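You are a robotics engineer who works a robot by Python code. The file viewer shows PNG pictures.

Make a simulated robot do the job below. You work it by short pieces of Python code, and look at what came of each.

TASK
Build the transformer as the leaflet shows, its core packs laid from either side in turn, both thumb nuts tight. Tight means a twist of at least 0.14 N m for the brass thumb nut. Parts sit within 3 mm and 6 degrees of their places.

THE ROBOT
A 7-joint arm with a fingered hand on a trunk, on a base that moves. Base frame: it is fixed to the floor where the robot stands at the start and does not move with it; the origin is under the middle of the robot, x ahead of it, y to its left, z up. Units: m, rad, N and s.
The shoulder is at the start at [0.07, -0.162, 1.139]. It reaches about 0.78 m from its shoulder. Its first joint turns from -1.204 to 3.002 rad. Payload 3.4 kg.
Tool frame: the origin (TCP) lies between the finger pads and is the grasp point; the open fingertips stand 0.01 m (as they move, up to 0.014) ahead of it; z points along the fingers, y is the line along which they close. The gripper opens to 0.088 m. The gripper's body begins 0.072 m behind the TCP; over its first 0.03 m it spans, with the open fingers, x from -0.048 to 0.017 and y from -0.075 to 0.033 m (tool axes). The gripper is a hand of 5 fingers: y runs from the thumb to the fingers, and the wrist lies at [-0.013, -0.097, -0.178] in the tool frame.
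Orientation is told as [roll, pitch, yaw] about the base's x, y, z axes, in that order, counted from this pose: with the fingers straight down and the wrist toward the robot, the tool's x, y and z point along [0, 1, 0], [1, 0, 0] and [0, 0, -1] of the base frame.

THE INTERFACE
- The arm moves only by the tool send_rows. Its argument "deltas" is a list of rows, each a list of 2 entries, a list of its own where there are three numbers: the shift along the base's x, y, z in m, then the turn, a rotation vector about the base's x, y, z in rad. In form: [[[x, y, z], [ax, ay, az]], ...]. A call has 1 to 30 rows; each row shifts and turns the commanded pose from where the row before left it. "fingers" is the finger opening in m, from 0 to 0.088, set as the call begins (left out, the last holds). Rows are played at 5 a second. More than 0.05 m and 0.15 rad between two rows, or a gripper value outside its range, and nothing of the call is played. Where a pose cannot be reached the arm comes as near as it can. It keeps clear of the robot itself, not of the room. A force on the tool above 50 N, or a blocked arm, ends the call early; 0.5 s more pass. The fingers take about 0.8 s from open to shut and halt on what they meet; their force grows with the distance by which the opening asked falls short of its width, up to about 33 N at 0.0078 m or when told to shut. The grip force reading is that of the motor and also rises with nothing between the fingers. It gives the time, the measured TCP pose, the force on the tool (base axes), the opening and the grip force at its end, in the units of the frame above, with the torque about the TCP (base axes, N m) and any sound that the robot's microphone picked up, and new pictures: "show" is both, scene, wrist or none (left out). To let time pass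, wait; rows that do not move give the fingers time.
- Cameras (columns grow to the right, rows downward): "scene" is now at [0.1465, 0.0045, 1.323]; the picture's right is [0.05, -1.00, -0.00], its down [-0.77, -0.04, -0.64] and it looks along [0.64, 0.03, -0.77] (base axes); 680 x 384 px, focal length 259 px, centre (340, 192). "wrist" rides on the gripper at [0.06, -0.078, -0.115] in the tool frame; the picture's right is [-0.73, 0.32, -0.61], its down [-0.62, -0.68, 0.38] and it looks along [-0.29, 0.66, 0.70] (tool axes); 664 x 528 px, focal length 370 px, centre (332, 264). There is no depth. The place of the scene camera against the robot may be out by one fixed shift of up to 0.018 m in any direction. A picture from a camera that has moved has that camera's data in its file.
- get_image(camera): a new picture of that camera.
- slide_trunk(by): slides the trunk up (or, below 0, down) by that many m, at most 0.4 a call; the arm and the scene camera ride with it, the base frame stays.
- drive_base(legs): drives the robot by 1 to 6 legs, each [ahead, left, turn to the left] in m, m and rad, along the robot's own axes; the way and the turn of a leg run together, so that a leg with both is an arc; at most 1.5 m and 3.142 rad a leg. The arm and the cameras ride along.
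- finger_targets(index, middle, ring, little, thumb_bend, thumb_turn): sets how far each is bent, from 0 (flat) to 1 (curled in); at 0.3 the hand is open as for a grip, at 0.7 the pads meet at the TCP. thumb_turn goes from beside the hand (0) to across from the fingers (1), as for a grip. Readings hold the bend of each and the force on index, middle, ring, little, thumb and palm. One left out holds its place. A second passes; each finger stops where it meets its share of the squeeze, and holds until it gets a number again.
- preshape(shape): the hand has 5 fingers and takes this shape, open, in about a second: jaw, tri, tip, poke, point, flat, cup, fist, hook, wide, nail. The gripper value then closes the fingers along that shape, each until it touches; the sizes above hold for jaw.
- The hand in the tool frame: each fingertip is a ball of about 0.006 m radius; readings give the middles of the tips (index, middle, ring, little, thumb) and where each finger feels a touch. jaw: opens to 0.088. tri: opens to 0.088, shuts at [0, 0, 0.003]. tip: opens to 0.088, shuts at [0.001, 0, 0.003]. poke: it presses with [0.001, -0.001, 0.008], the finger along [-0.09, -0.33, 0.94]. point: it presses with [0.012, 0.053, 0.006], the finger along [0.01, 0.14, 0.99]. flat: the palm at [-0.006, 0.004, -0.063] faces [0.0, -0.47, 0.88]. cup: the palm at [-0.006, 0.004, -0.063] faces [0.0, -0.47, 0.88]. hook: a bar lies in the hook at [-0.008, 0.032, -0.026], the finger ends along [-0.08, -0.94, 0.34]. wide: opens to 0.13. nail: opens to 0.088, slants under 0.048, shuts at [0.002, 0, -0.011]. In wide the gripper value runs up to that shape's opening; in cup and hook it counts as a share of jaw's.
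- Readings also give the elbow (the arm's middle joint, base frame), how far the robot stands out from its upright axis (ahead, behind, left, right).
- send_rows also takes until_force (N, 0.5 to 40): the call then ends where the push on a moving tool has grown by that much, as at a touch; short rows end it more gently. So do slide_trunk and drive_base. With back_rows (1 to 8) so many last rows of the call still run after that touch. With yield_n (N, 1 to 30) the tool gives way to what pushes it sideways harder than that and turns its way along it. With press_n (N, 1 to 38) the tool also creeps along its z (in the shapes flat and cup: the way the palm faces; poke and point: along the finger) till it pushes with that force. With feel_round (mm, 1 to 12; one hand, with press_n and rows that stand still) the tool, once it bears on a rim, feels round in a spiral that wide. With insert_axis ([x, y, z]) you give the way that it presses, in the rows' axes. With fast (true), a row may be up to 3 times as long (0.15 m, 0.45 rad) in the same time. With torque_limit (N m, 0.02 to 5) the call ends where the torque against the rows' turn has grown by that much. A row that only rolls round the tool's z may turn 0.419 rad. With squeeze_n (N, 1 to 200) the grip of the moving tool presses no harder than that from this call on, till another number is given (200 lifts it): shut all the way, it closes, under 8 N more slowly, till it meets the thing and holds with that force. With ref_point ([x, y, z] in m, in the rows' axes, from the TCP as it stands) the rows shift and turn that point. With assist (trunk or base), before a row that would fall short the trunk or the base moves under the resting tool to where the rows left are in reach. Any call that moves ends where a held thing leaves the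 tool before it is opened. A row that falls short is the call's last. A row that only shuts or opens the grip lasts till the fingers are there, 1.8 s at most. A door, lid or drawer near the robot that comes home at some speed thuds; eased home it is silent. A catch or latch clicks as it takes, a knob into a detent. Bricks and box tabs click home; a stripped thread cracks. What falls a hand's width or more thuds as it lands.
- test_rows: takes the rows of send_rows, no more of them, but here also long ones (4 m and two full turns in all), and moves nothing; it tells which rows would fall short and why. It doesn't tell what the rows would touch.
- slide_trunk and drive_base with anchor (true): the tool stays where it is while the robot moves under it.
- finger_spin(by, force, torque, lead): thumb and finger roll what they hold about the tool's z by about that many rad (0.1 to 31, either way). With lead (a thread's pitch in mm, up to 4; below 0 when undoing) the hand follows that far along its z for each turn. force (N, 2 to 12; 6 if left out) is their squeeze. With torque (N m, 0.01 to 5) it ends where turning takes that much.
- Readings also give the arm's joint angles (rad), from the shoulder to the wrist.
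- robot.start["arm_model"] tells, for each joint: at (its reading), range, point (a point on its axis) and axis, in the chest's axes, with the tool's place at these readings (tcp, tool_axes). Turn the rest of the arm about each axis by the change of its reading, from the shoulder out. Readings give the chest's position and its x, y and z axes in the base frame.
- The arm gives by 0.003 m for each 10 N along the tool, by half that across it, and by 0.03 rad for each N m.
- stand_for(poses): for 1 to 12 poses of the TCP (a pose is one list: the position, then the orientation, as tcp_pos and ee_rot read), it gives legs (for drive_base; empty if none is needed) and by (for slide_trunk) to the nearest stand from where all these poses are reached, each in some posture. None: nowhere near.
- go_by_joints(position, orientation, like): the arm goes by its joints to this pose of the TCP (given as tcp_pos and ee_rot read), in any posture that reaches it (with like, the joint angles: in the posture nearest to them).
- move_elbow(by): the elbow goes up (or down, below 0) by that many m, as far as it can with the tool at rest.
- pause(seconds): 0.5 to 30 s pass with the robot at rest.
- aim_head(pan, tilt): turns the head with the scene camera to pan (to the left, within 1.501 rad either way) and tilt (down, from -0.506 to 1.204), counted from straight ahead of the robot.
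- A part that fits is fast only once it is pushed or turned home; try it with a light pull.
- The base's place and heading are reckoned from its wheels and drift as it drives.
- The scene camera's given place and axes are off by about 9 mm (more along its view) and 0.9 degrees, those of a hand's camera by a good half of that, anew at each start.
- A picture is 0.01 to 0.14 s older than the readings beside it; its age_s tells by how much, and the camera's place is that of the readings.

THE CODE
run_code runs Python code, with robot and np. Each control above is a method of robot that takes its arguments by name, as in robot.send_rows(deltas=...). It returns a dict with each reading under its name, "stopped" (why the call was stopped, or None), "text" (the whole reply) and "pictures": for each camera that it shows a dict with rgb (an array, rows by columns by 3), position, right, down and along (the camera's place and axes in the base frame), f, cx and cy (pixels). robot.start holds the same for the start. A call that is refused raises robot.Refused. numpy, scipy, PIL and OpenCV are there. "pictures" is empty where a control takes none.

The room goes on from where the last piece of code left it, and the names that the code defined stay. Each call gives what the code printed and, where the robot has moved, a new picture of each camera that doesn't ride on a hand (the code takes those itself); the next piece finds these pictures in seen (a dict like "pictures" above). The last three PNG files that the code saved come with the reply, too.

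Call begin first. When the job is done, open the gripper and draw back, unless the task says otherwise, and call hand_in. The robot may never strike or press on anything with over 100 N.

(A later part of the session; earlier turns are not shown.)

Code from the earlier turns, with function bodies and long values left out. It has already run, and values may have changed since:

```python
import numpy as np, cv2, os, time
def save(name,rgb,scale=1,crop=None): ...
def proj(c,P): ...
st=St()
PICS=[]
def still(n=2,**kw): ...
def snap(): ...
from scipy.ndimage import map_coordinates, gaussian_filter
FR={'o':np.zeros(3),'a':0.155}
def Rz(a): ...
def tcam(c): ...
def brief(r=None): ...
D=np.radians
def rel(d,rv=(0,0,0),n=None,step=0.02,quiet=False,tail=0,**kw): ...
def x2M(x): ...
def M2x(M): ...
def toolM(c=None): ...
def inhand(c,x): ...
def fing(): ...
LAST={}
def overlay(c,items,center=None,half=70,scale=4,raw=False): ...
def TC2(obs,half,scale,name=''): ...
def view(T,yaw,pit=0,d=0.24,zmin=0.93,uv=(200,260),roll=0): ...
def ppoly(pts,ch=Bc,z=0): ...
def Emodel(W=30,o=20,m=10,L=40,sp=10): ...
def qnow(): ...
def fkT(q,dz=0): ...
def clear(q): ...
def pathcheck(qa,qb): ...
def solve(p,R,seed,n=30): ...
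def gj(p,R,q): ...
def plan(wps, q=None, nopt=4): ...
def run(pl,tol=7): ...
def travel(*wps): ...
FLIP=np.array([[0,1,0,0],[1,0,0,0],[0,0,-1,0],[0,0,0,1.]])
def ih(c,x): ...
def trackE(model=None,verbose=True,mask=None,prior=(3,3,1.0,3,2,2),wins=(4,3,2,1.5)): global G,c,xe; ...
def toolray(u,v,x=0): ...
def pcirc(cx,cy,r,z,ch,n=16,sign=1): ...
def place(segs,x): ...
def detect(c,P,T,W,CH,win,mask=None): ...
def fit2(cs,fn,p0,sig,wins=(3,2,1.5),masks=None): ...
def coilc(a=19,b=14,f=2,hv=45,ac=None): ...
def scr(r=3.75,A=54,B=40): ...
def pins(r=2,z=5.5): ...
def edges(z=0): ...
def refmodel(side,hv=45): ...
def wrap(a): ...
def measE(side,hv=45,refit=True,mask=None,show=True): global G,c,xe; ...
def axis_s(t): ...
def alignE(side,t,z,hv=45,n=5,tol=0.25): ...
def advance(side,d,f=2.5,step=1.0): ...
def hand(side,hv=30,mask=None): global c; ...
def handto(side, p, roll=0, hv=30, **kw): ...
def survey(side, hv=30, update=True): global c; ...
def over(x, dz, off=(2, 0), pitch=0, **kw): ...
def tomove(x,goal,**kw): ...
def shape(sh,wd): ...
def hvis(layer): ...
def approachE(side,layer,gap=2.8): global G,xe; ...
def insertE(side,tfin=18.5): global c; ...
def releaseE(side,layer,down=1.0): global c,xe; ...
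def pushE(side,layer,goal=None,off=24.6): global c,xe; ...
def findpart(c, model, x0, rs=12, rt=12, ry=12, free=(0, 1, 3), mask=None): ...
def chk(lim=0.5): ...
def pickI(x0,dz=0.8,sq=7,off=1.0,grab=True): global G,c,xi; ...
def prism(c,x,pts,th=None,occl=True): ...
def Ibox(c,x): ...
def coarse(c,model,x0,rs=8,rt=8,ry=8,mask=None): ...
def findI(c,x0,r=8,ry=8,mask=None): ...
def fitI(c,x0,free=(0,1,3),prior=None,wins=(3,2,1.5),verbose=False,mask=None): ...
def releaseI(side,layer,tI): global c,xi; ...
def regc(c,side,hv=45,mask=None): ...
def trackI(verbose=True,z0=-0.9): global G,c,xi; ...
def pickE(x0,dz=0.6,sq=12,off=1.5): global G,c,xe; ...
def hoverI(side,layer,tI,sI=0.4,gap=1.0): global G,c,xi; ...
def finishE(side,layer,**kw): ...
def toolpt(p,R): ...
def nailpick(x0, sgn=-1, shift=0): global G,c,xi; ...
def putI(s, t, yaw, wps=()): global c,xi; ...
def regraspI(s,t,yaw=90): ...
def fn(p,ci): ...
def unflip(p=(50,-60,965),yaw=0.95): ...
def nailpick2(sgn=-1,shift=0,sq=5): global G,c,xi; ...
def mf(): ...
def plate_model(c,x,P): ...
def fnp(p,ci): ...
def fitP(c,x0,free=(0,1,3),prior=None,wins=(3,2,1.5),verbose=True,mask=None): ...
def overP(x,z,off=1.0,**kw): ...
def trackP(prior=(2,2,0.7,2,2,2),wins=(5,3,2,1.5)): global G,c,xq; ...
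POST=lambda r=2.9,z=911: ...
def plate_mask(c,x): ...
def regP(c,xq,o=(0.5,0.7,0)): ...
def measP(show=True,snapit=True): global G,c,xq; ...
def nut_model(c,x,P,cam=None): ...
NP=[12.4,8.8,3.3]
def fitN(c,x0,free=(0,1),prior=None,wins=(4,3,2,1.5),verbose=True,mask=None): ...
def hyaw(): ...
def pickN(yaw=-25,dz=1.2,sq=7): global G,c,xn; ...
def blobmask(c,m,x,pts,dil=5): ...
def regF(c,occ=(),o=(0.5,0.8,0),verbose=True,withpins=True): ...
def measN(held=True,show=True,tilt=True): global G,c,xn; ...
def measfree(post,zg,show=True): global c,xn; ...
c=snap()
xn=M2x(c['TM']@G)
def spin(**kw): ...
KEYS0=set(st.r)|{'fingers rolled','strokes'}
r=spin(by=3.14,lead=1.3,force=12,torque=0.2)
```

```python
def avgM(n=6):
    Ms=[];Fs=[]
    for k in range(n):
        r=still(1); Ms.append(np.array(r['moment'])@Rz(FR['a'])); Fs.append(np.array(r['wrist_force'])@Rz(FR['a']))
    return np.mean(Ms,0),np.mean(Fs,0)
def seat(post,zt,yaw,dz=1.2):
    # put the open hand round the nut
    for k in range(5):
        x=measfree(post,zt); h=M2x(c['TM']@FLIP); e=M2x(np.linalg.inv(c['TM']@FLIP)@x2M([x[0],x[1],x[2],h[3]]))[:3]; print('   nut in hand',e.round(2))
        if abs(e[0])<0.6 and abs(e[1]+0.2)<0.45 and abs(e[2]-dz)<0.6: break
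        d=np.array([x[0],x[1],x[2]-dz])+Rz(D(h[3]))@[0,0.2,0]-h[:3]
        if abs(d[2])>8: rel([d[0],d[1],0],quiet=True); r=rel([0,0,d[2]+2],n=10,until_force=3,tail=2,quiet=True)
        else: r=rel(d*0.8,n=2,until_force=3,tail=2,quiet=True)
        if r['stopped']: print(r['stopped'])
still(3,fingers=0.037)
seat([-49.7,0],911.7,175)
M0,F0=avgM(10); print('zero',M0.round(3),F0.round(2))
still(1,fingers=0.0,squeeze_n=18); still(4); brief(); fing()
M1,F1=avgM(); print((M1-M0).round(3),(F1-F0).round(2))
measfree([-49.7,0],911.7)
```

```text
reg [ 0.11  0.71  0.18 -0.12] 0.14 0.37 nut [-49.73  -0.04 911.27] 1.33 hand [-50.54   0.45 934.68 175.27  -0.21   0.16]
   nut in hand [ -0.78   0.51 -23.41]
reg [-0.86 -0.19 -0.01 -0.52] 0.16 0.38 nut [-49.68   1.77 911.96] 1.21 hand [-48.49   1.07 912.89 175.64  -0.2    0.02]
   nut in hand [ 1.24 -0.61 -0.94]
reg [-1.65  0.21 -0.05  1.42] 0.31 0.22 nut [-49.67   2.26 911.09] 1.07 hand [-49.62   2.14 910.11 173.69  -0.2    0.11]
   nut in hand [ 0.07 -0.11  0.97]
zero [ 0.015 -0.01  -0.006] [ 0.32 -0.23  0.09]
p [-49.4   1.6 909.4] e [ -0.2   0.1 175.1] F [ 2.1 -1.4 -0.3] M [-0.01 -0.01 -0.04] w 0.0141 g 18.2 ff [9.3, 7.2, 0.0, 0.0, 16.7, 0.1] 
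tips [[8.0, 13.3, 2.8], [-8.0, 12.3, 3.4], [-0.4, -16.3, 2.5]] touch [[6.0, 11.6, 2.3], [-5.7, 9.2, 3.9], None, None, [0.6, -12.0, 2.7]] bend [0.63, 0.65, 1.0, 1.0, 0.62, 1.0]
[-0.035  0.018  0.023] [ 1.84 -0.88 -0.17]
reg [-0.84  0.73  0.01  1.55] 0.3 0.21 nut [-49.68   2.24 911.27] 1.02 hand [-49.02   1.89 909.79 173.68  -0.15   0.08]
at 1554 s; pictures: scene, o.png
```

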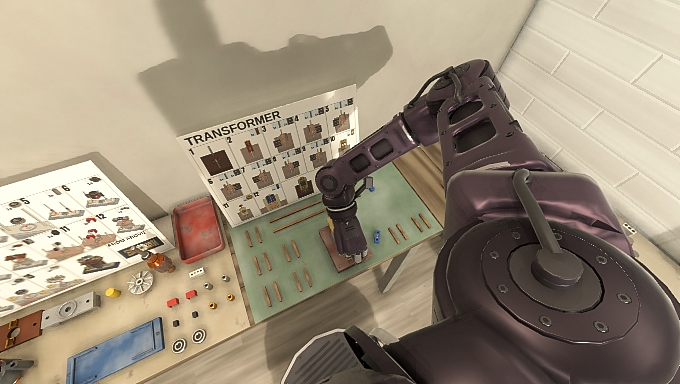

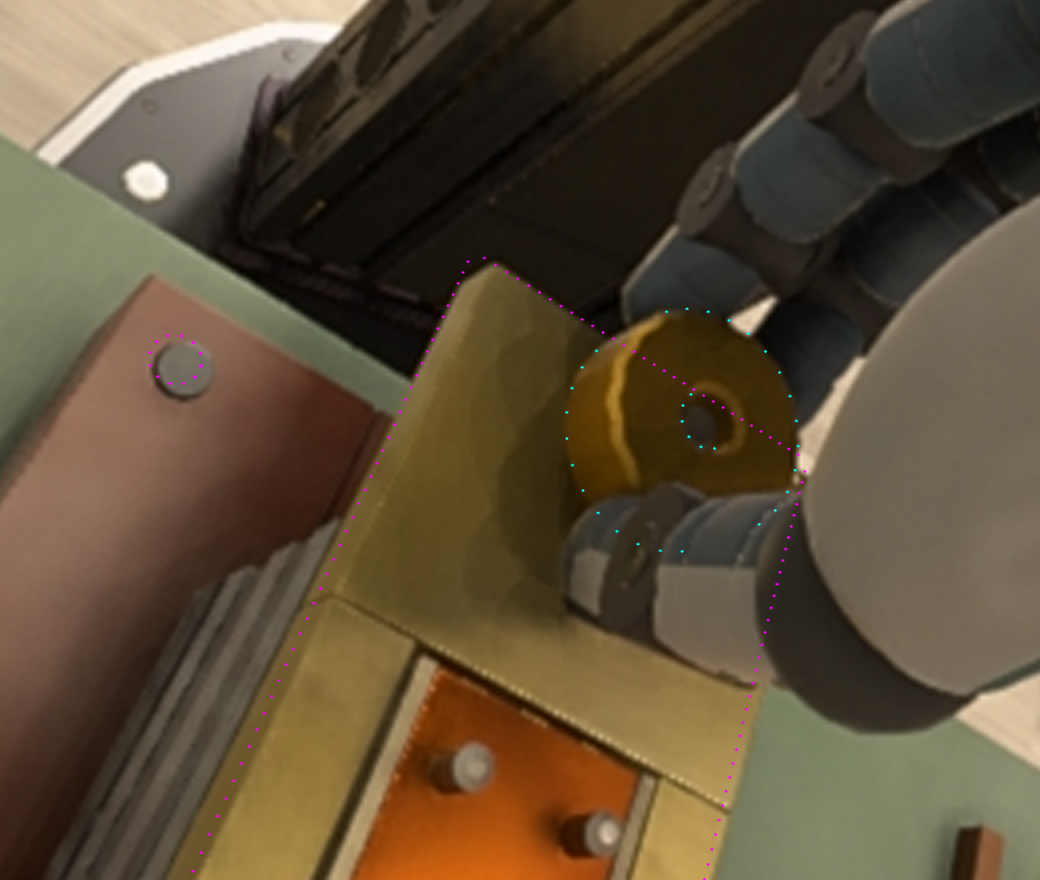

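```python
def tighten(goal=0.2,steps=10,deg=4,keep=None):
    out=[]
    for k in range(steps):
        r=rel([0,0,0],[0,0,-deg],n=2,tail=1,quiet=True,torque_limit=0.15)
        M,F=avgM(5); M-=M0; F-=F0
        print('yaw %.1f Mz %.3f F %s w %.4f ff %s'%(hyaw(),M[2],F.round(1),st.r['grip_width'],st.r['finger forces']),(np.array(st.r['fingertips'])[[0,1,4],:2]*1000).round(1).tolist(),r['stopped'] or '',r.get('sound') or '')
        out.append(M[2])
        if keep is not None: keep.append(snap()['i'])
        if M[2]>=goal or np.abs(F).max()>8: break
    return out
ids=[snap()['i']]
o=tighten(keep=ids)
sel=ids if len(ids)<=6 else ids[::2]
save('a.png',np.hstack([np.clip((overlay(PICS[i],[],center=(310,325),half=(45,55),scale=3.3,raw=True)/255)**0.7*330,0,255).astype(np.uint8) for i in sel]))
```

```text
yaw 171.1 Mz 0.068 F [ 2.1 -1.2  0.5] w 0.0133 ff [9.6, 7.4, 0.0, 0.1, 18.2, 0.1] [[8.5, 12.5], [-7.6, 12.6], [-0.8, -16.1]]  
yaw 167.0 Mz 0.126 F [ 2.1  0.5 -0.6] w 0.0132 ff [11.5, 7.3, 0.0, 0.0, 19.8, 0.0] [[7.9, 12.1], [-7.9, 13.0], [-1.3, -16.3]]  
yaw 163.5 Mz 0.228 F [-0.1  0.6 -0.4] w 0.0134 ff [13.7, 8.5, 0.1, 0.1, 19.5, 0.0] [[7.1, 13.2], [-7.9, 13.0], [0.3, -15.7]]
at 1562 s; pictures: scene, a.png
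```

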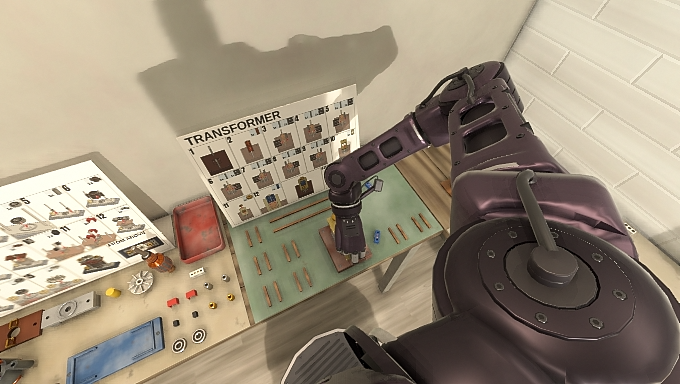

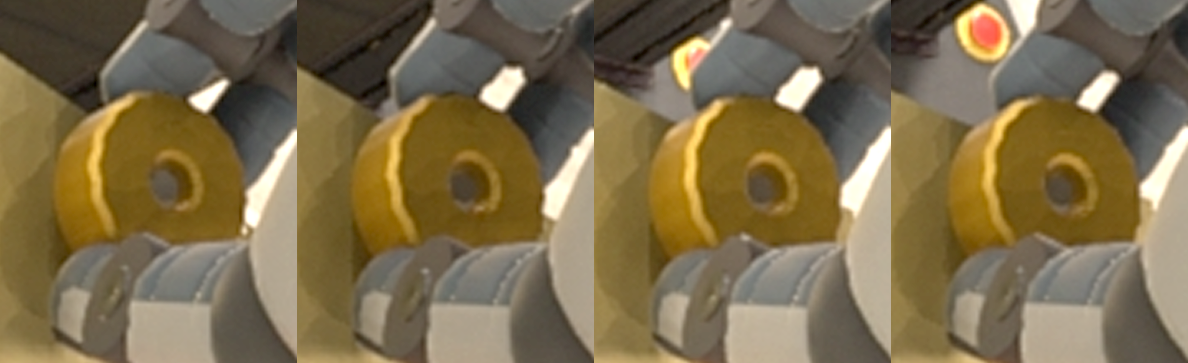

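```python
for k in range(2):
    M,F=avgM(6); print((M-M0).round(3),(F-F0).round(1))
fing()
still(5,fingers=0.037); brief()
rel([0,0,28],n=7,until_force=3)
wps=(([-30,20,950],D(160)),([30,30,950],D(160)),([50,1,935],D(165)))
pl=plan(wps+(([50,1,910],D(165)),([50,1,910],D(110))))
for a,q,ok,e in pl:
    if e or not ok: print(a.round(1),q.round(2),ok,np.round(clear(q)))
```

```text
[-0.015  0.009  0.209] [0.1 1.9 0.2]
[-0.031 -0.001  0.169] [0.2 3.  0.1]
tips [[7.4, 12.9, 3.0], [-5.7, 12.7, 3.5], [1.6, -15.9, 3.8]] touch [[7.2, 10.4, 3.1], [-4.5, 8.0, 3.2], None, None, [1.6, -13.4, 3.3]] bend [0.63, 0.65, 1.0, 1.0, 0.62, 1.0]
p [-49.6   0.5 908.6] e [  0.2   0.1 163.1] F [-0.   0.4  0.3] M [-0.03 -0.01  0.01] w 0.0365 g 0.1 ff [0.0, 0.1, 0.0, 0.0, 0.0, 0.0] 
p [-50.8   0.6 937.4] e [  0.2   0.1 163.1] F [-0.1  0.1  0.4] M [-0.03  0.05  0.02] w 0.0365 g 0.1 ff [0.0, 0.0, 0.0, 0.0, 0.0, 0.0] 
[-30.   20.  950.    2.8   0. ] [ 1.36  1.05 -2.12  1.82  1.98 -1.09 -2.05] True [142. 936.]
[ 30.   30.  950.    2.8   0. ] [ 1.43  0.9  -2.17  1.55  2.16 -1.15 -2.21] True [ 84. 936.]
[ 50.    1.  935.    2.9   0. ] [ 1.41  0.85 -2.22  1.39  2.2  -1.21 -2.41] True [ 59. 921.]
[ 50.    1.  910.    2.9   0. ] [ 1.31  0.83 -2.16  1.31  2.18 -1.21 -2.44] True [ 53. 896.]
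[ 50.    1.  910.    1.9   0. ] [ 0.93  1.13 -1.64  1.49  2.15 -0.86 -1.76] True [103. 896.]
at 1569 s; pictures: scene
```

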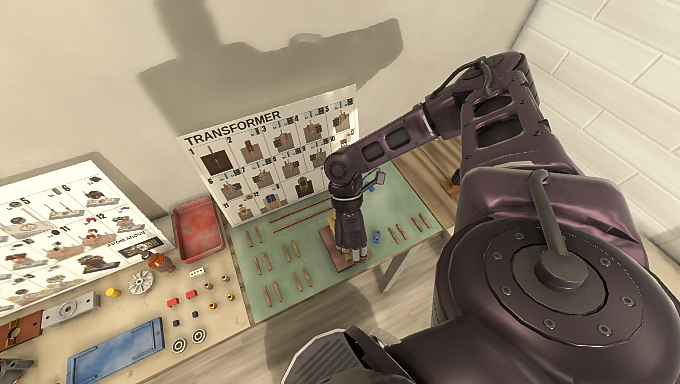

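```python
def nutrel(zt,post):
    # nut pose relative to the hand, from the unregistered picture
    global c,xn
    c=snap(); xn=fitN(c,[post[0]+0.3,post[1]+0.8,zt,0],(0,1),wins=(6,4,3,2,1.5),verbose=False); inl=LAST['inl']
    h=M2x(toolM(c)@FLIP); e=ih(c,[xn[0],xn[1],xn[2],h[3]])[:3]; print('   nut',xn[:3].round(2),round(inl,2),'in hand',e)
    save('o.png',overlay(c,[(nut_model(c,xn,NP),xn)],center=(290,330),half=(110,100),scale=4)); chk(0.7); return h,e
def seat2(post,zt,dz=1.3):
    for k in range(6):
        h,e=nutrel(zt,post)
        if abs(e[0]-0.3)<0.7 and abs(e[1]+0.2)<0.45 and abs(e[2]-dz)<0.7: return True
        d=np.array([xn[0],xn[1],zt-dz])+Rz(D(h[3]))@[-0.3,0.2,0]-h[:3]
        if abs(d[2])>8: rel([d[0],d[1],0],quiet=True); r=rel([0,0,d[2]+2],n=10,until_force=3,tail=2,quiet=True)
        else: r=rel(d*0.65,n=2,until_force=3,tail=2,quiet=True)
        if r['stopped']: print(r['stopped'])
    return False
travel(([-30,20,950],D(160)),([30,20,950],D(155)),([50,1,935],D(155)))
still(); print(seat2([50,0],912.0)); brief(); fing()
```

```text
p [ 51.    0.3 936.3] e [ -0.1  -0.1 155.2] F [ 0.1 -0.1  1.3] M [-0.03  0.01 -0.02] w 0.0365 g 0.1 ff [0.0, 0.1, 0.0, 0.0, 0.0, 0.1] 
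[ 1.286  0.939 -2.012  1.4    2.135 -1.225 -2.265]
   nut [ 50.99   2.01 912.  ] 0.57 in hand [  0.11  -0.8  -24.24]
Traceback (most recent call last):
  File "code212", line 18, in <module>
    still(); print(seat2([50,0],912.0)); brief(); fing()
                   ~~~~~^^^^^^^^^^^^^^
  File "code212", line 10, in seat2
    h,e=nutrel(zt,post)
        ~~~~~~^^^^^^^^^
  File "code212", line 7, in nutrel
    save('o.png',overlay(c,[(nut_model(c,xn,NP),xn)],center=(290,330),half=(110,100),scale=4)); chk(0.7); return h,e
                                                                                                ~~~^^^^^
  File "code88", line 3, in chk
    if LAST['inl']<lim: raise RuntimeError('poor fit %.2f'%LAST['inl'])
                        ^^^^^^^^^^^^^^^^^^^^^^^^^^^^^^^^^^^^^^^^^^^^^^^
RuntimeError: poor fit 0.57
at 1573 s; pictures: scene, o.png
```

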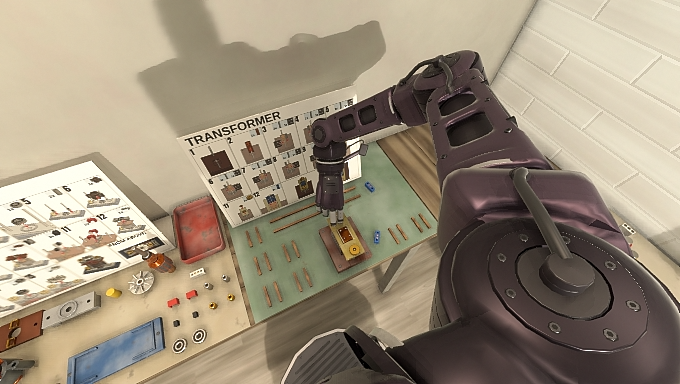

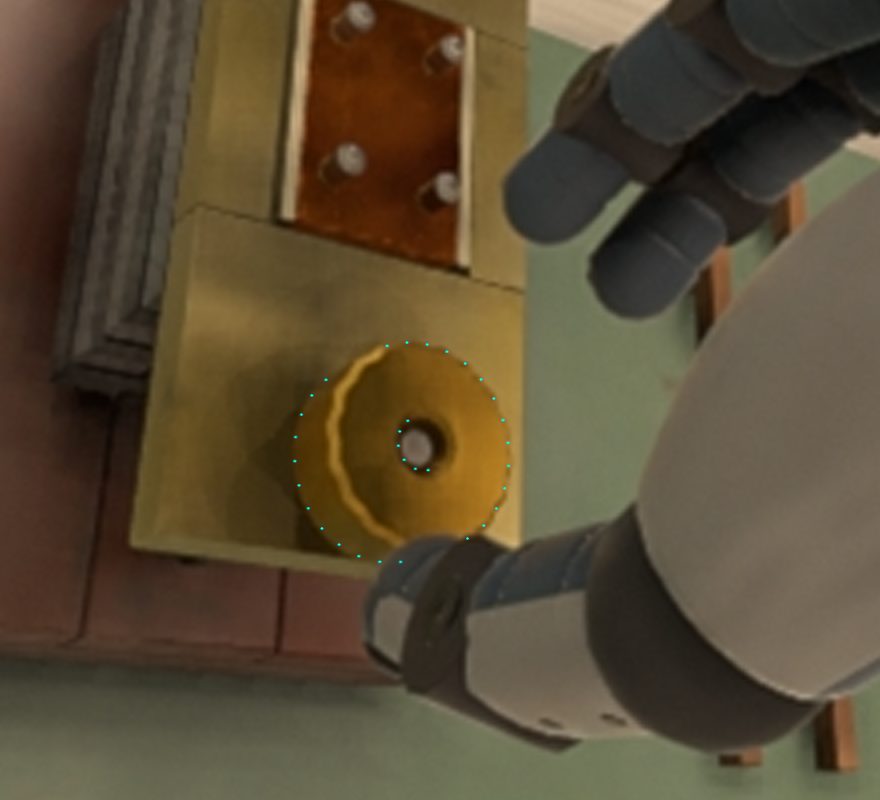

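```python
def nutrel(zt,post):
    global c,xn
    c=snap(); xn=fitN(c,[post[0]+0.3,post[1]+0.8,zt,0],(0,1),wins=(6,4,3,2,1.5),verbose=False); inl=LAST['inl']
    h=M2x(toolM(c)@FLIP); e=ih(c,[xn[0],xn[1],xn[2],h[3]])[:3]; print('   nut',xn[:3].round(2),round(inl,2),'in hand',e)
    save('o.png',overlay(c,[(nut_model(c,xn,NP),xn)],center=(290,330),half=(110,100),scale=4)); chk(0.45); return h,e
print(seat2([50,0.5],912.0)); brief(); fing()
M0,F0=avgM(10); print('zero',M0.round(3),F0.round(2))
```

```text
nut [ 50.98   2.01 912.  ] 0.53 in hand [  0.12  -0.8  -24.24]
   nut [ 50.53   1.47 912.  ] 0.83 in hand [ 0.19 -0.56 -0.2 ]
   nut [ 50.95   2.37 912.  ] 0.84 in hand [ 0.33 -0.24  0.88]
True
p [ 51.9   2.7 910.6] e [  0.1   0.  155.2] F [0.5 0.2 0.4] M [-0.02  0.01  0.01] w 0.0365 g 0.1 ff [0.0, 0.0, 0.0, 0.0, 0.0, 0.0] 
tips [[6.8, 24.9, 4.1], [-7.1, 23.8, 2.8], [0.0, -25.2, 2.0]] touch [] bend [0.53, 0.53, 0.95, 0.96, 0.53, 1.0]
zero [ 0.002 -0.005  0.002] [ 0.18 -0.28  0.16]
at 1580 s; pictures: scene, o.png
```

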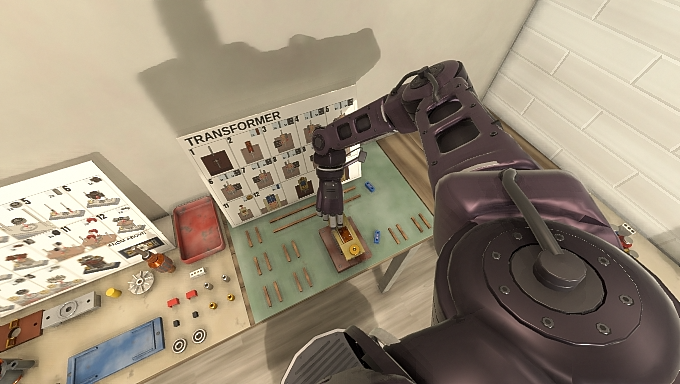

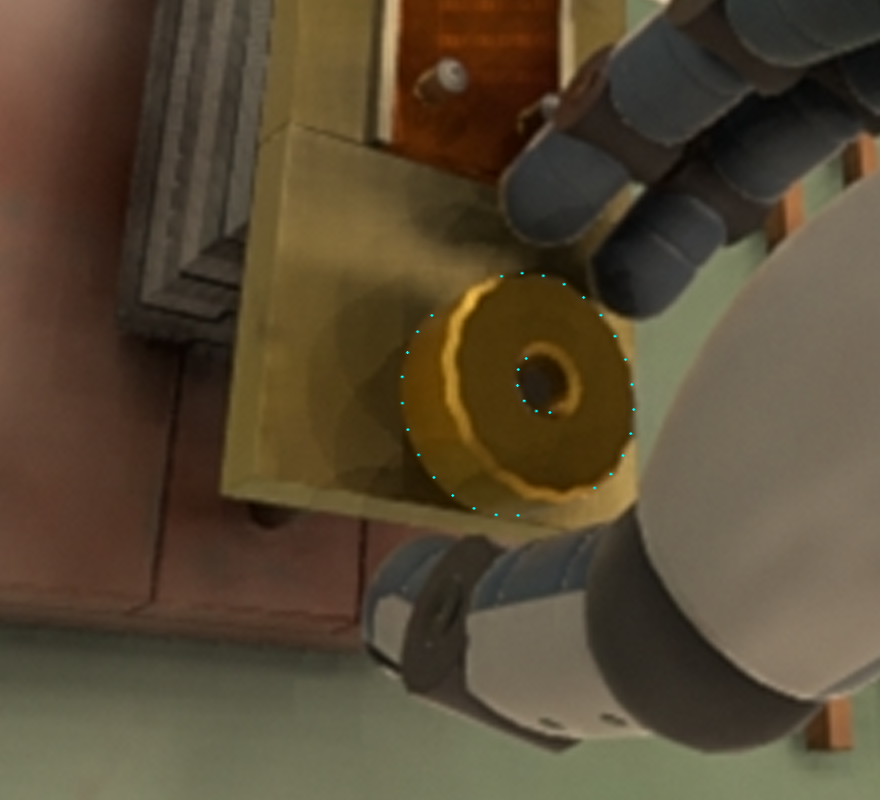

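```python
still(1,fingers=0.0,squeeze_n=18); still(4); brief(); fing()
ids=[snap()['i']]
o=tighten(goal=0.21,steps=12,keep=ids)
sel=ids if len(ids)<=6 else ids[::2]
save('a.png',np.hstack([np.clip((overlay(PICS[i],[],center=(310,325),half=(45,55),scale=3.0,raw=True)/255)**0.7*330,0,255).astype(np.uint8) for i in sel]))
```

```text
p [ 51.9   2.6 910.5] e [  0.1   0.  155.1] F [ 0.4 -0.3  0. ] M [-0.02  0.02 -0.06] w 0.0155 g 18.1 ff [9.9, 7.8, 0.0, 0.1, 16.3, 0.0] 
tips [[7.8, 12.6, 4.5], [-9.7, 13.0, 2.6], [1.1, -16.6, 1.6]] touch [[6.4, 10.5, 4.0], [-5.2, 9.6, 2.9], None, None, [-0.9, -11.9, 2.9]] bend [0.63, 0.64, 1.0, 1.0, 0.6, 1.0]
yaw 151.2 Mz -0.004 F [-0.7 -1.3  1.4] w 0.0152 ff [10.0, 7.8, 0.0, 0.0, 16.7, 0.0] [[7.8, 12.6], [-9.7, 13.0], [0.1, -16.1]]  
yaw 147.2 Mz 0.024 F [-1.8 -2.5  2. ] w 0.0150 ff [12.1, 7.5, 0.0, 0.0, 16.2, 0.0] [[7.1, 12.8], [-9.7, 13.0], [-0.9, -15.6]]  
yaw 143.1 Mz 0.070 F [-0.7 -1.2  1.5] w 0.0151 ff [12.5, 7.1, 0.1, 0.0, 16.4, 0.1] [[8.4, 11.7], [-6.7, 12.6], [-0.4, -17.0]]  
yaw 139.3 Mz 0.130 F [-0.7 -2.2  1.3] w 0.0146 ff [11.8, 6.7, 0.1, 0.0, 16.9, 0.0] [[8.7, 12.0], [-6.7, 12.6], [0.5, -15.8]]  
yaw 135.4 Mz 0.160 F [ 0.3 -2.5  1.5] w 0.0146 ff [11.6, 6.9, 0.0, 0.0, 17.3, 0.0] [[9.1, 10.7], [-6.7, 12.6], [0.5, -15.8]]  
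yaw 131.5 Mz 0.220 F [-1.  -2.3  1.4] w 0.0146 ff [13.3, 8.2, 0.0, 0.0, 17.2, 0.0] [[7.9, 11.8], [-6.7, 12.6], [1.5, -16.6]]
at 1599 s; pictures: scene, a.png
```

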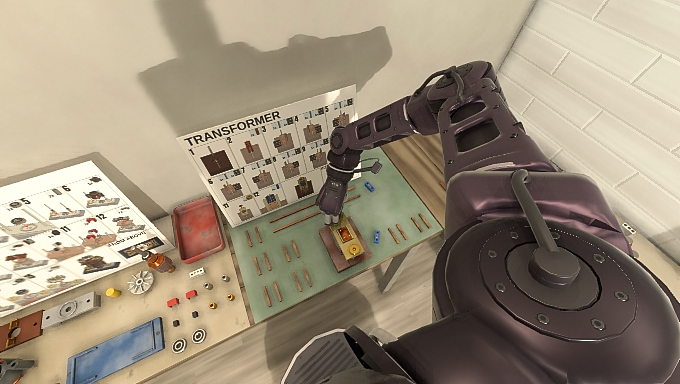

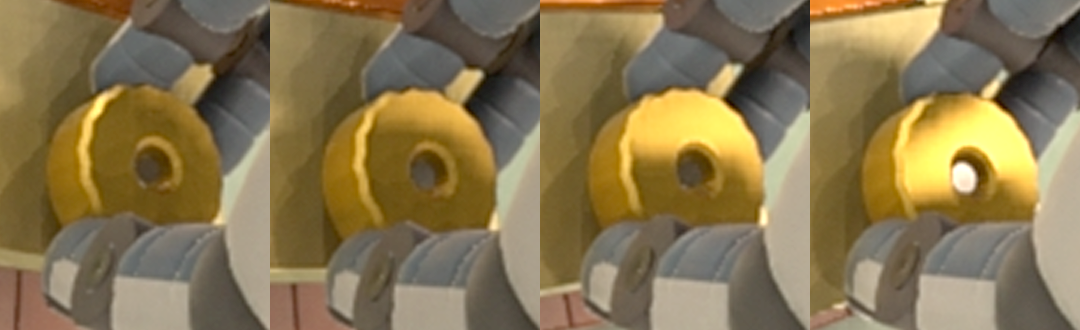

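```python
for k in range(2):
    M,F=avgM(6); print((M-M0).round(3),(F-F0).round(1))
fing()
still(5,fingers=0.037); brief()
rel([0,0,28],n=7,until_force=3)
travel(([10,10,948],D(150)),([-49.5,1,936],D(170)))
still(); print(seat2([-50,0.5],911.7)); brief(); fing()
M0,F0=avgM(10); print('zero',M0.round(3),F0.round(2))
```

```text
[0.019 0.021 0.163] [-1.5 -2.9  1.4]
[0.004 0.036 0.131] [-1.5 -2.9  1.5]
tips [[7.9, 11.8, 2.9], [-6.7, 12.6, 3.1], [1.1, -16.4, 2.0]] touch [[5.4, 8.9, 3.2], [-5.0, 9.4, 3.2], None, None, [1.0, -12.9, 1.6]] bend [0.65, 0.64, 1.0, 1.0, 0.6, 1.0]
p [ 50.6   1.6 908.9] e [ -0.1   0.  131.2] F [ 1.   0.2 -0.7] M [0.02 0.01 0.01] w 0.0377 g 0.1 ff [0.0, 0.0, 0.0, 0.0, 0.0, 0.0] 
p [ 50.7   1.3 938.1] e [ -0.1   0.  131.2] F [ 0.4 -0.3  0.8] M [ 0.02 -0.    0.01] w 0.0377 g 0.1 ff [0.0, 0.0, 0.0, 0.0, 0.0, 0.1] 
p [-50.6   0.7 934.6] e [ -0.1  -0.1 170. ] F [-0.4 -0.4 -0.3] M [0.   0.   0.01] w 0.0377 g 0.0 ff [0.0, 0.0, 0.0, 0.0, 0.0, 0.0] 
[ 1.279  1.061 -2.084  1.843  1.855 -1.141 -2.136]
   nut [-49.57   2.06 911.7 ] 0.78 in hand [  0.45  -0.18 -24.76]
   nut [-49.18   0.71 911.7 ] 0.84 in hand [0.05 0.22 0.25]
   nut [-49.22   0.75 911.7 ] 0.86 in hand [-0.12 -0.3   0.55]
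   nut [-49.21   0.66 911.7 ] 0.84 in hand [-0.1  -0.22  0.56]
   nut [-50.75   1.54 911.7 ] 0.83 in hand [ 1.95 -0.53  0.5 ]
   nut [-49.55   0.57 911.7 ] 0.72 in hand [-0.75  0.16  3.16]
False
p [-49.7   0.7 910.6] e [ -0.2   0.1 170. ] F [ 0.4 -0.7  0.7] M [ 0.01 -0.    0.05] w 0.0377 g 0.1 ff [0.1, 0.0, 0.0, 0.0, 0.0, 0.1] 
tips [[7.7, 24.0, 2.6], [-7.0, 24.7, 2.7], [0.4, -25.6, 2.4]] touch [] bend [0.53, 0.53, 0.95, 0.96, 0.52, 1.0]
zero [-0.002 -0.002 -0.005] [ 0.2   0.3  -0.26]
at 1619 s; pictures: scene, o.png
```

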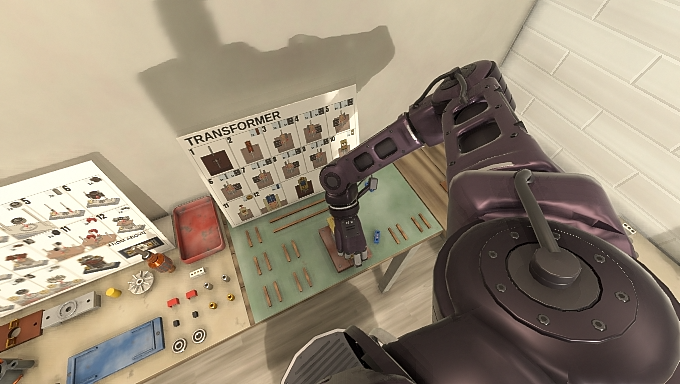

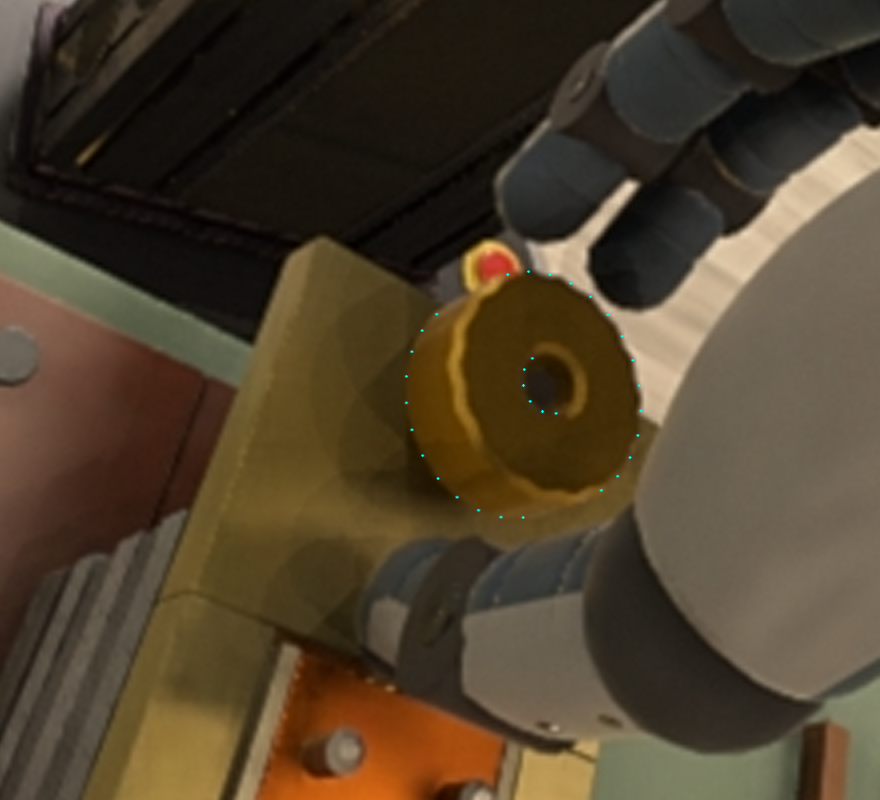

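```python
nutrel(911.7,[-50,0.5])
still(1,fingers=0.0,squeeze_n=20); still(4); brief(); fing()
ids=[snap()['i']]
o=tighten(goal=0.23,steps=8,keep=ids)
hold=[ids[-1]]
for k in range(4):
    M,F=avgM(5); hold.append(snap()['i']); print((M-M0).round(3),(F-F0).round(1),(np.array(st.r['fingertips'])[[0,1,4],:2]*1000).round(1).tolist())
def zoomN(i,sc=5): return np.clip((overlay(PICS[i],[],center=(310,325),half=(38,48),scale=sc,raw=True)/255)**0.7*330,0,255).astype(np.uint8)
save('a.png',np.hstack([zoomN(i) for i in (hold[0],hold[2],hold[4])]))
d=PICS[hold[-1]]['rgb'].astype(float)-PICS[hold[0]]['rgb']; dd=dict(PICS[hold[0]]); dd.pop('T',None); dd['rgb']=np.clip(128+d*4,0,255).astype(np.uint8)
save('o.png',overlay(dd,[],center=(310,325),half=(70,70),scale=5,raw=True))
```

```text
nut [-50.18   1.99 911.7 ] 0.78 in hand [ 0.15 -0.92  0.92]
p [-49.7   1.  910.6] e [ -0.2  -0.1 170. ] F [-1.1 -1.5  0.3] M [ 0.01  0.07 -0.02] w 0.013 g 17.5 ff [9.2, 7.4, 0.0, 0.0, 15.7, 0.0] 
tips [[8.8, 11.6, 4.3], [-7.3, 12.8, 4.1], [0.7, -16.1, 1.5]] touch [[6.8, 9.2, 4.1], [-4.7, 9.2, 3.2], None, None, [0.2, -13.4, 2.0]] bend [0.63, 0.64, 1.0, 1.0, 0.61, 1.0]
yaw 166.0 Mz 0.057 F [-2.  -3.6 -0.1] w 0.0131 ff [14.2, 9.5, 0.1, 0.0, 18.9, 0.0] [[7.7, 11.9], [-7.7, 12.9], [-2.8, -16.5]]  
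yaw 162.5 Mz 0.171 F [-1.6 -3.9 -0.1] w 0.0129 ff [15.1, 9.2, 0.0, 0.0, 19.7, 0.0] [[7.7, 11.9], [-7.7, 12.9], [-1.6, -16.3]]  
yaw 158.4 Mz 0.217 F [-1.5 -3.6  0.2] w 0.0120 ff [16.3, 9.0, 0.0, 0.0, 20.6, 0.0] [[7.7, 11.9], [-7.7, 12.9], [-2.0, -16.4]]  
yaw 154.4 Mz 0.175 F [-0.1  0.9 -0.7] w 0.0117 ff [22.6, 10.4, 0.0, 0.1, 21.9, 0.1] [[7.1, 11.8], [-8.7, 12.4], [-0.8, -16.3]]  
yaw 150.0 Mz 0.049 F [ 0.1  3.5 -0.9] w 0.0119 ff [13.0, 8.4, 0.0, 0.0, 18.4, 0.0] [[3.9, 14.1], [-8.6, 11.2], [-1.5, -16.3]]  
yaw 145.9 Mz 0.033 F [-1.1  2.7 -0.5] w 0.0119 ff [12.8, 9.3, 0.2, 0.0, 17.8, 0.1] [[3.9, 14.1], [-8.4, 11.1], [-2.7, -16.1]]  
yaw 142.3 Mz 0.103 F [-1.6  2.6 -1.5] w 0.0128 ff [15.1, 7.0, 0.0, 0.0, 18.0, 0.1] [[4.4, 14.3], [-9.0, 11.4], [-3.1, -15.9]]  
yaw 138.1 Mz 0.119 F [-1.2  2.7  0.2] w 0.0117 ff [16.2, 7.9, 0.0, 0.1, 18.3, 0.1] [[3.9, 14.4], [-8.2, 11.2], [-3.5, -16.2]]  
[0.038 0.065 0.141] [-0.3  2.7  0.2] [[13.2, 13.3], [-8.6, 11.1], [-2.5, -15.0]]
[0.038 0.039 0.101] [2.7 3.  0.2] [[11.3, 13.0], [-8.8, 10.0], [-0.8, -14.4]]
[0.036 0.037 0.139] [3.3 4.7 0.8] [[7.9, 13.8], [-7.8, 9.8], [0.5, -15.6]]
[0.053 0.043 0.195] [3.5 5.2 0.5] [[7.9, 13.8], [-7.8, 9.8], [0.5, -15.6]]
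at 1651 s; pictures: scene, a.png, o.png
```

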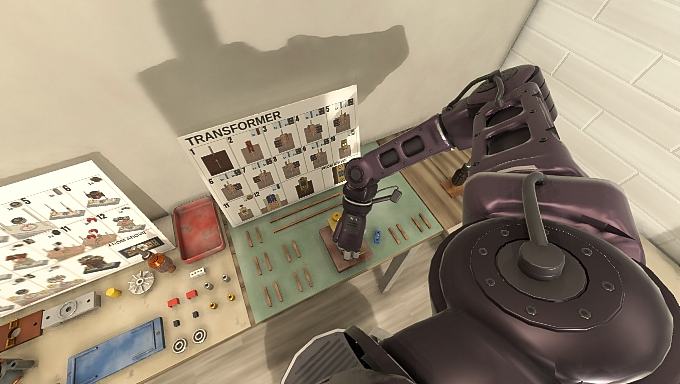

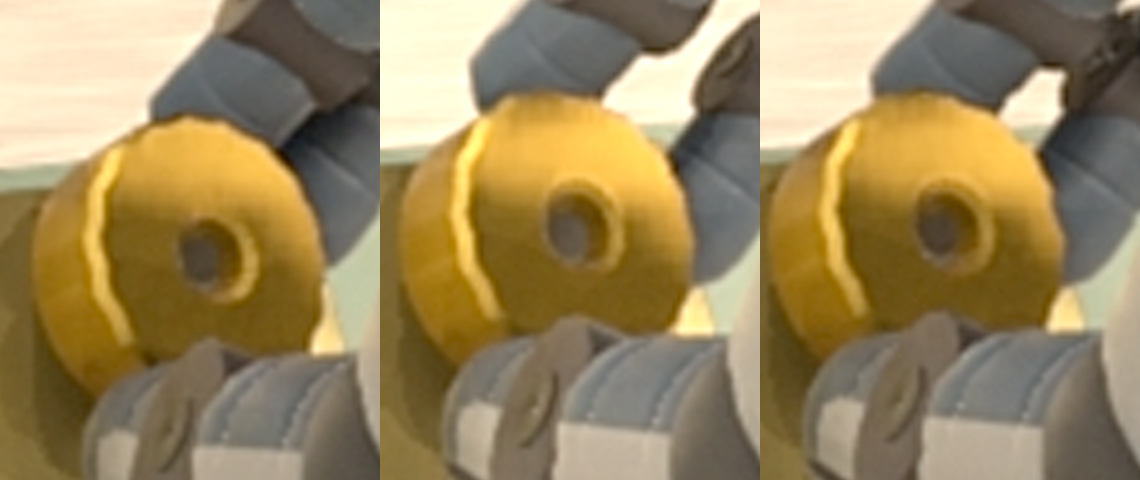

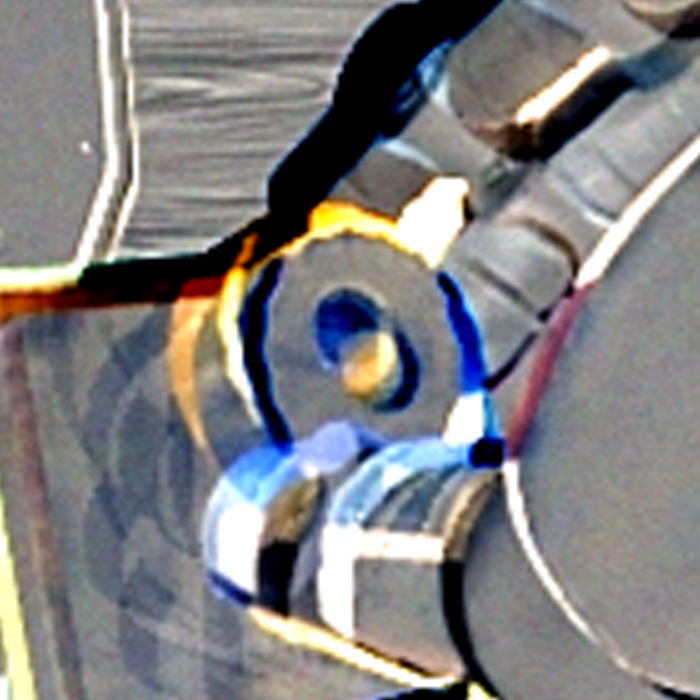

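```python
r=still(5,fingers=0.037); brief(); print([k for k in r if k not in KEYS0])
def polar(c,post,zt):
    c.pop('T',None); xn=fitN(c,[post[0],post[1]+1,zt,0],(0,1),wins=(8,6,4,3,2,1.5),verbose=False); T=tcam(c)
    A=np.radians(np.arange(0,360,1.0)); Rr=np.arange(9,14.5,0.1)
    P=np.stack([xn[0]+Rr[:,None]*np.cos(A),xn[1]+Rr[:,None]*np.sin(A),np.full((len(Rr),360),zt-0.4)],-1)
    uv=proj(T,P/1000); return np.stack([map_coordinates(c['rgb'][...,k].astype(float),[uv[...,1],uv[...,0]],order=3) for k in range(3)],-1)
rows=[]
for i in ids+hold[1:]:
    p_=polar(PICS[i],[-50,0],911.7); p_=np.clip((np.clip(p_,0,255)/255)**0.7*330,0,255).astype(np.uint8)
    p_=cv2.resize(p_,(1440,80),interpolation=cv2.INTER_CUBIC); cv2.putText(p_,'%d yaw %.0f'%(i,M2x(toolM(PICS[i])@FLIP)[3]),(5,15),0,0.5,(255,0,0),1); rows.append(p_)
im=np.vstack(rows)
for x_ in range(0,1440,80): cv2.line(im,(x_,0),(x_,im.shape[0]),(0,255,255),1)
save('a.png',im)
```

```text
p [-46.6   3.8 911.1] e [ -0.3  -0.7 138.6] F [-0.8 -0.3 -0.7] M [ 0.03 -0.02  0.  ] w 0.0377 g 0.1 ff [0.0, 0.1, 0.0, 0.0, 0.0, 0.0] 
[]
at 1654 s; pictures: scene, a.png
```

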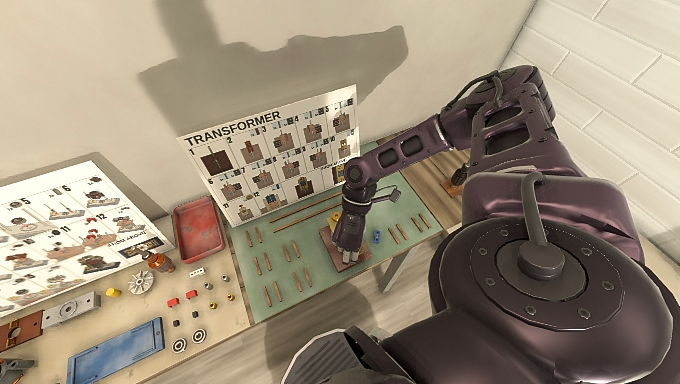

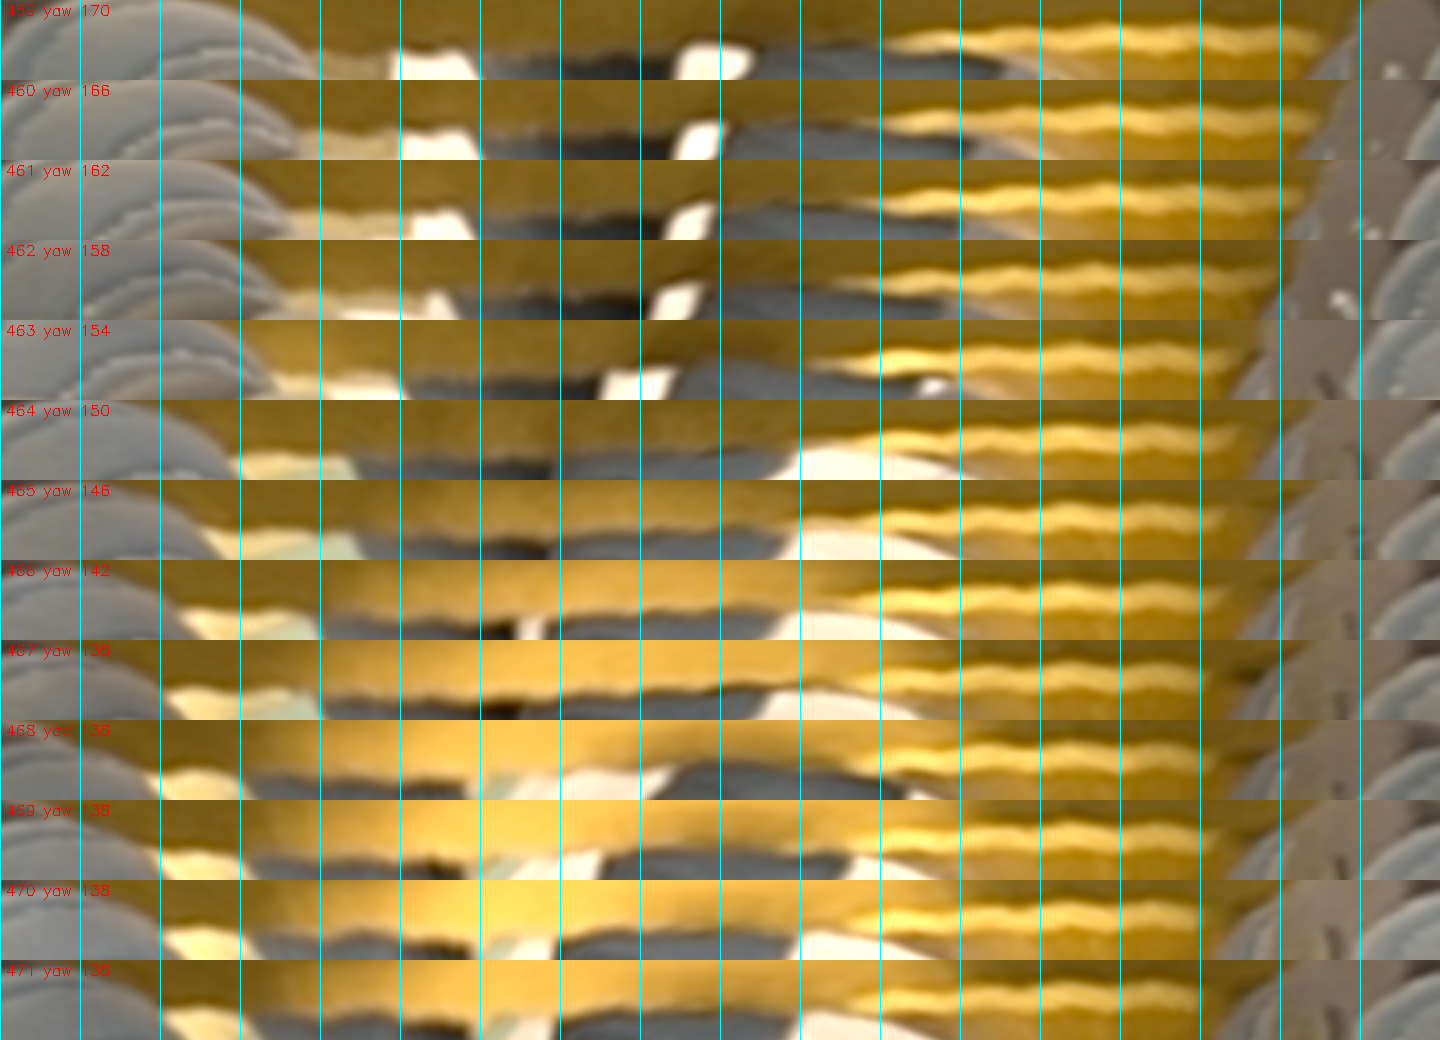

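```python
def polarplot(idl,post,zt):
    rows=[]
    for i in idl:
        p_=polar(PICS[i],post,zt); p_=np.clip((np.clip(p_,0,255)/255)**0.7*300,0,255).astype(np.uint8)
        p_=cv2.resize(p_,(1440,80),interpolation=cv2.INTER_CUBIC); cv2.putText(p_,'%d yaw %.0f'%(i,M2x(toolM(PICS[i])@FLIP)[3]),(5,15),0,0.5,(255,0,0),1); rows.append(p_)
    im=np.vstack(rows)
    for x_ in range(0,1440,80): cv2.line(im,(x_,0),(x_,im.shape[0]),(0,255,255),1)
    save('a.png',im)
far=[p_['i'] for p_ in PICS[435:] if np.linalg.norm(toolM(p_)[:3,3]-[51,2,910])<5]; print(far)
polarplot(far[2:],[50.5,0.5],912)
```

```text
[443, 444, 445, 446, 447, 448, 449, 450, 451]
at 1654 s; pictures: a.png
```

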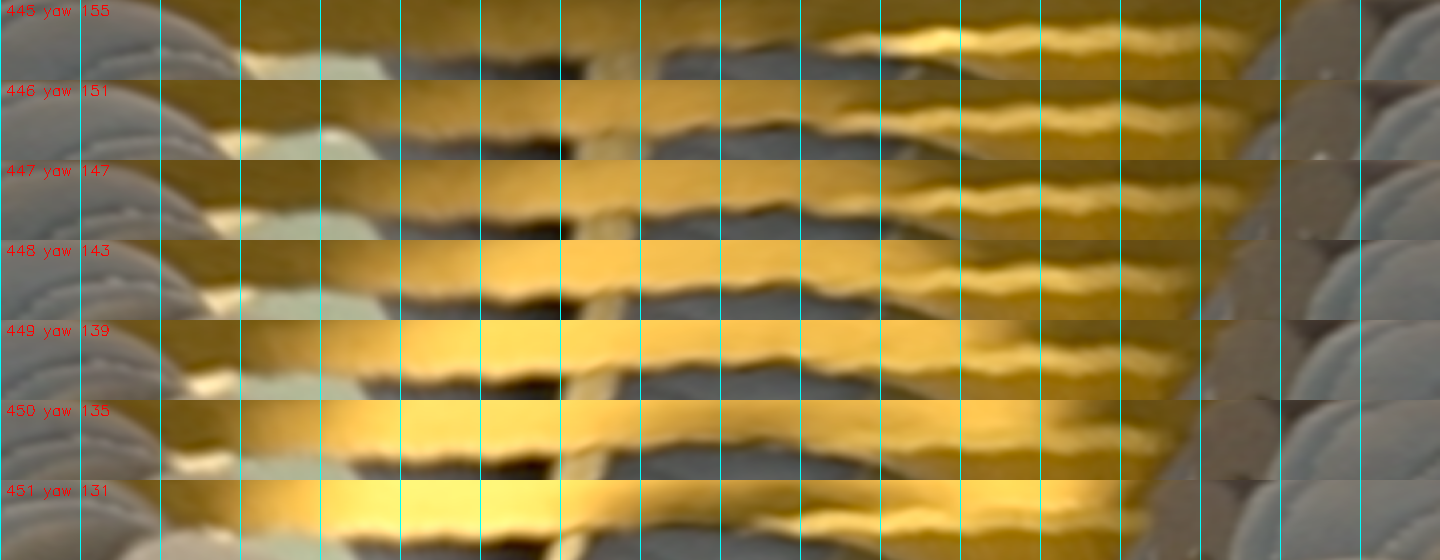

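```python
rel([-2.5,-2,0],n=1,quiet=True); rel([0,0,27],n=7,until_force=3)
travel(([10,10,948],D(150)),([50.5,1.5,936],D(158)))
still(); print(seat2([50,0.5],912.0)); brief()
M0,F0=avgM(10); print('zero',M0.round(3),F0.round(2))
still(1,fingers=0.0,squeeze_n=17); still(4); brief(); fing()
ids=[snap()['i']]
o=tighten(goal=0.2,steps=6,keep=ids)
still(5,fingers=0.037); brief(); ids.append(snap()['i'])
polarplot([451]+ids,[50.5,0.5],912)
```

```text
p [-51.1  -1.7 939.2] e [  0.   -0.1 138.4] F [-0.  -0.3  0.7] M [0.01 0.01 0.01] w 0.0377 g 0.1 ff [0.0, 0.0, 0.0, 0.0, 0.0, 0.1] 
p [ 49.8   2.1 935.8] e [  0.1   0.  158.3] F [ 0.3  0.2 -0.8] M [0.   0.02 0.  ] w 0.0375 g 0.0 ff [0.1, 0.1, 0.1, 0.0, 0.0, 0.0] 
[ 1.29   0.925 -2.012  1.398  2.115 -1.246 -2.288]
   nut [ 50.18   2.36 912.  ] 0.67 in hand [ -0.02   0.19 -24.18]
   nut [ 49.59   1.93 912.  ] 0.76 in hand [ 1.3  -0.51 -1.61]
   nut [ 51.17   0.39 912.  ] 0.81 in hand [0.02 0.4  1.73]
   nut [ 51.22   0.38 912.  ] 0.84 in hand [0.11 0.1  1.24]
True
p [ 52.2   0.5 911.6] e [  0.1   0.1 158.2] F [0.2 0.5 0.2] M [ 0.01  0.02 -0.02] w 0.0375 g 0.0 ff [0.0, 0.1, 0.0, 0.0, 0.1, 0.0] 
zero [0.003 0.004 0.013] [-0.07  0.39 -0.08]
p [ 51.9   0.7 911.6] e [  0.1   0.  158.3] F [2.2 0.2 0. ] M [-0.01 -0.02  0.04] w 0.0162 g 17.2 ff [8.1, 6.3, 0.1, 0.1, 15.1, 0.0] 
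tips [[7.0, 13.7, 3.1], [-6.7, 13.5, 3.1], [0.2, -16.1, 1.8]] touch [[6.0, 11.2, 3.0], [-6.2, 10.4, 3.1], None, None, [-0.4, -12.1, 1.9]] bend [0.63, 0.64, 1.0, 1.0, 0.61, 1.0]
yaw 154.4 Mz 0.049 F [ 0.2  0.  -0.5] w 0.0155 ff [8.5, 7.5, 0.0, 0.0, 16.1, 0.0] [[7.4, 13.9], [-6.7, 13.5], [-2.1, -16.3]]  
yaw 150.4 Mz 0.119 F [ 2.6 -0.6  0.3] w 0.0148 ff [9.6, 5.9, 0.1, 0.0, 18.8, 0.1] [[8.6, 13.0], [-7.7, 12.7], [-0.3, -15.7]]  
yaw 146.2 Mz 0.151 F [3.8 1.6 0.1] w 0.0150 ff [9.5, 8.9, 0.1, 0.0, 14.0, 0.0] [[7.0, 12.6], [-8.3, 12.4], [6.0, -15.6]]  
yaw 142.0 Mz -0.029 F [ 0.4 -2.3 -0.1] w 0.0147 ff [8.9, 10.9, 0.0, 0.0, 17.0, 0.1] [[8.2, 12.8], [-8.0, 12.8], [1.8, -16.4]]  
yaw 138.0 Mz -0.065 F [-1.4 -2.6  0.3] w 0.0153 ff [6.8, 10.3, 0.0, 0.0, 16.2, 0.0] [[8.2, 12.8], [-5.9, 13.9], [0.3, -16.3]]  
yaw 133.8 Mz -0.025 F [-1.  -4.   0.1] w 0.0154 ff [7.7, 9.7, 0.1, 0.1, 14.7, 0.0] [[8.2, 12.8], [-7.4, 13.9], [0.3, -16.3]]  
p [ 49.9   1.8 911.8] e [ -0.2   0.1 133.9] F [-0.2  0.4  0.9] M [ 0.01 -0.    0.04] w 0.0368 g 0.0 ff [0.0, 0.0, 0.1, 0.1, 0.1, 0.0]
at 1688 s; pictures: scene, o.png, a.png
```

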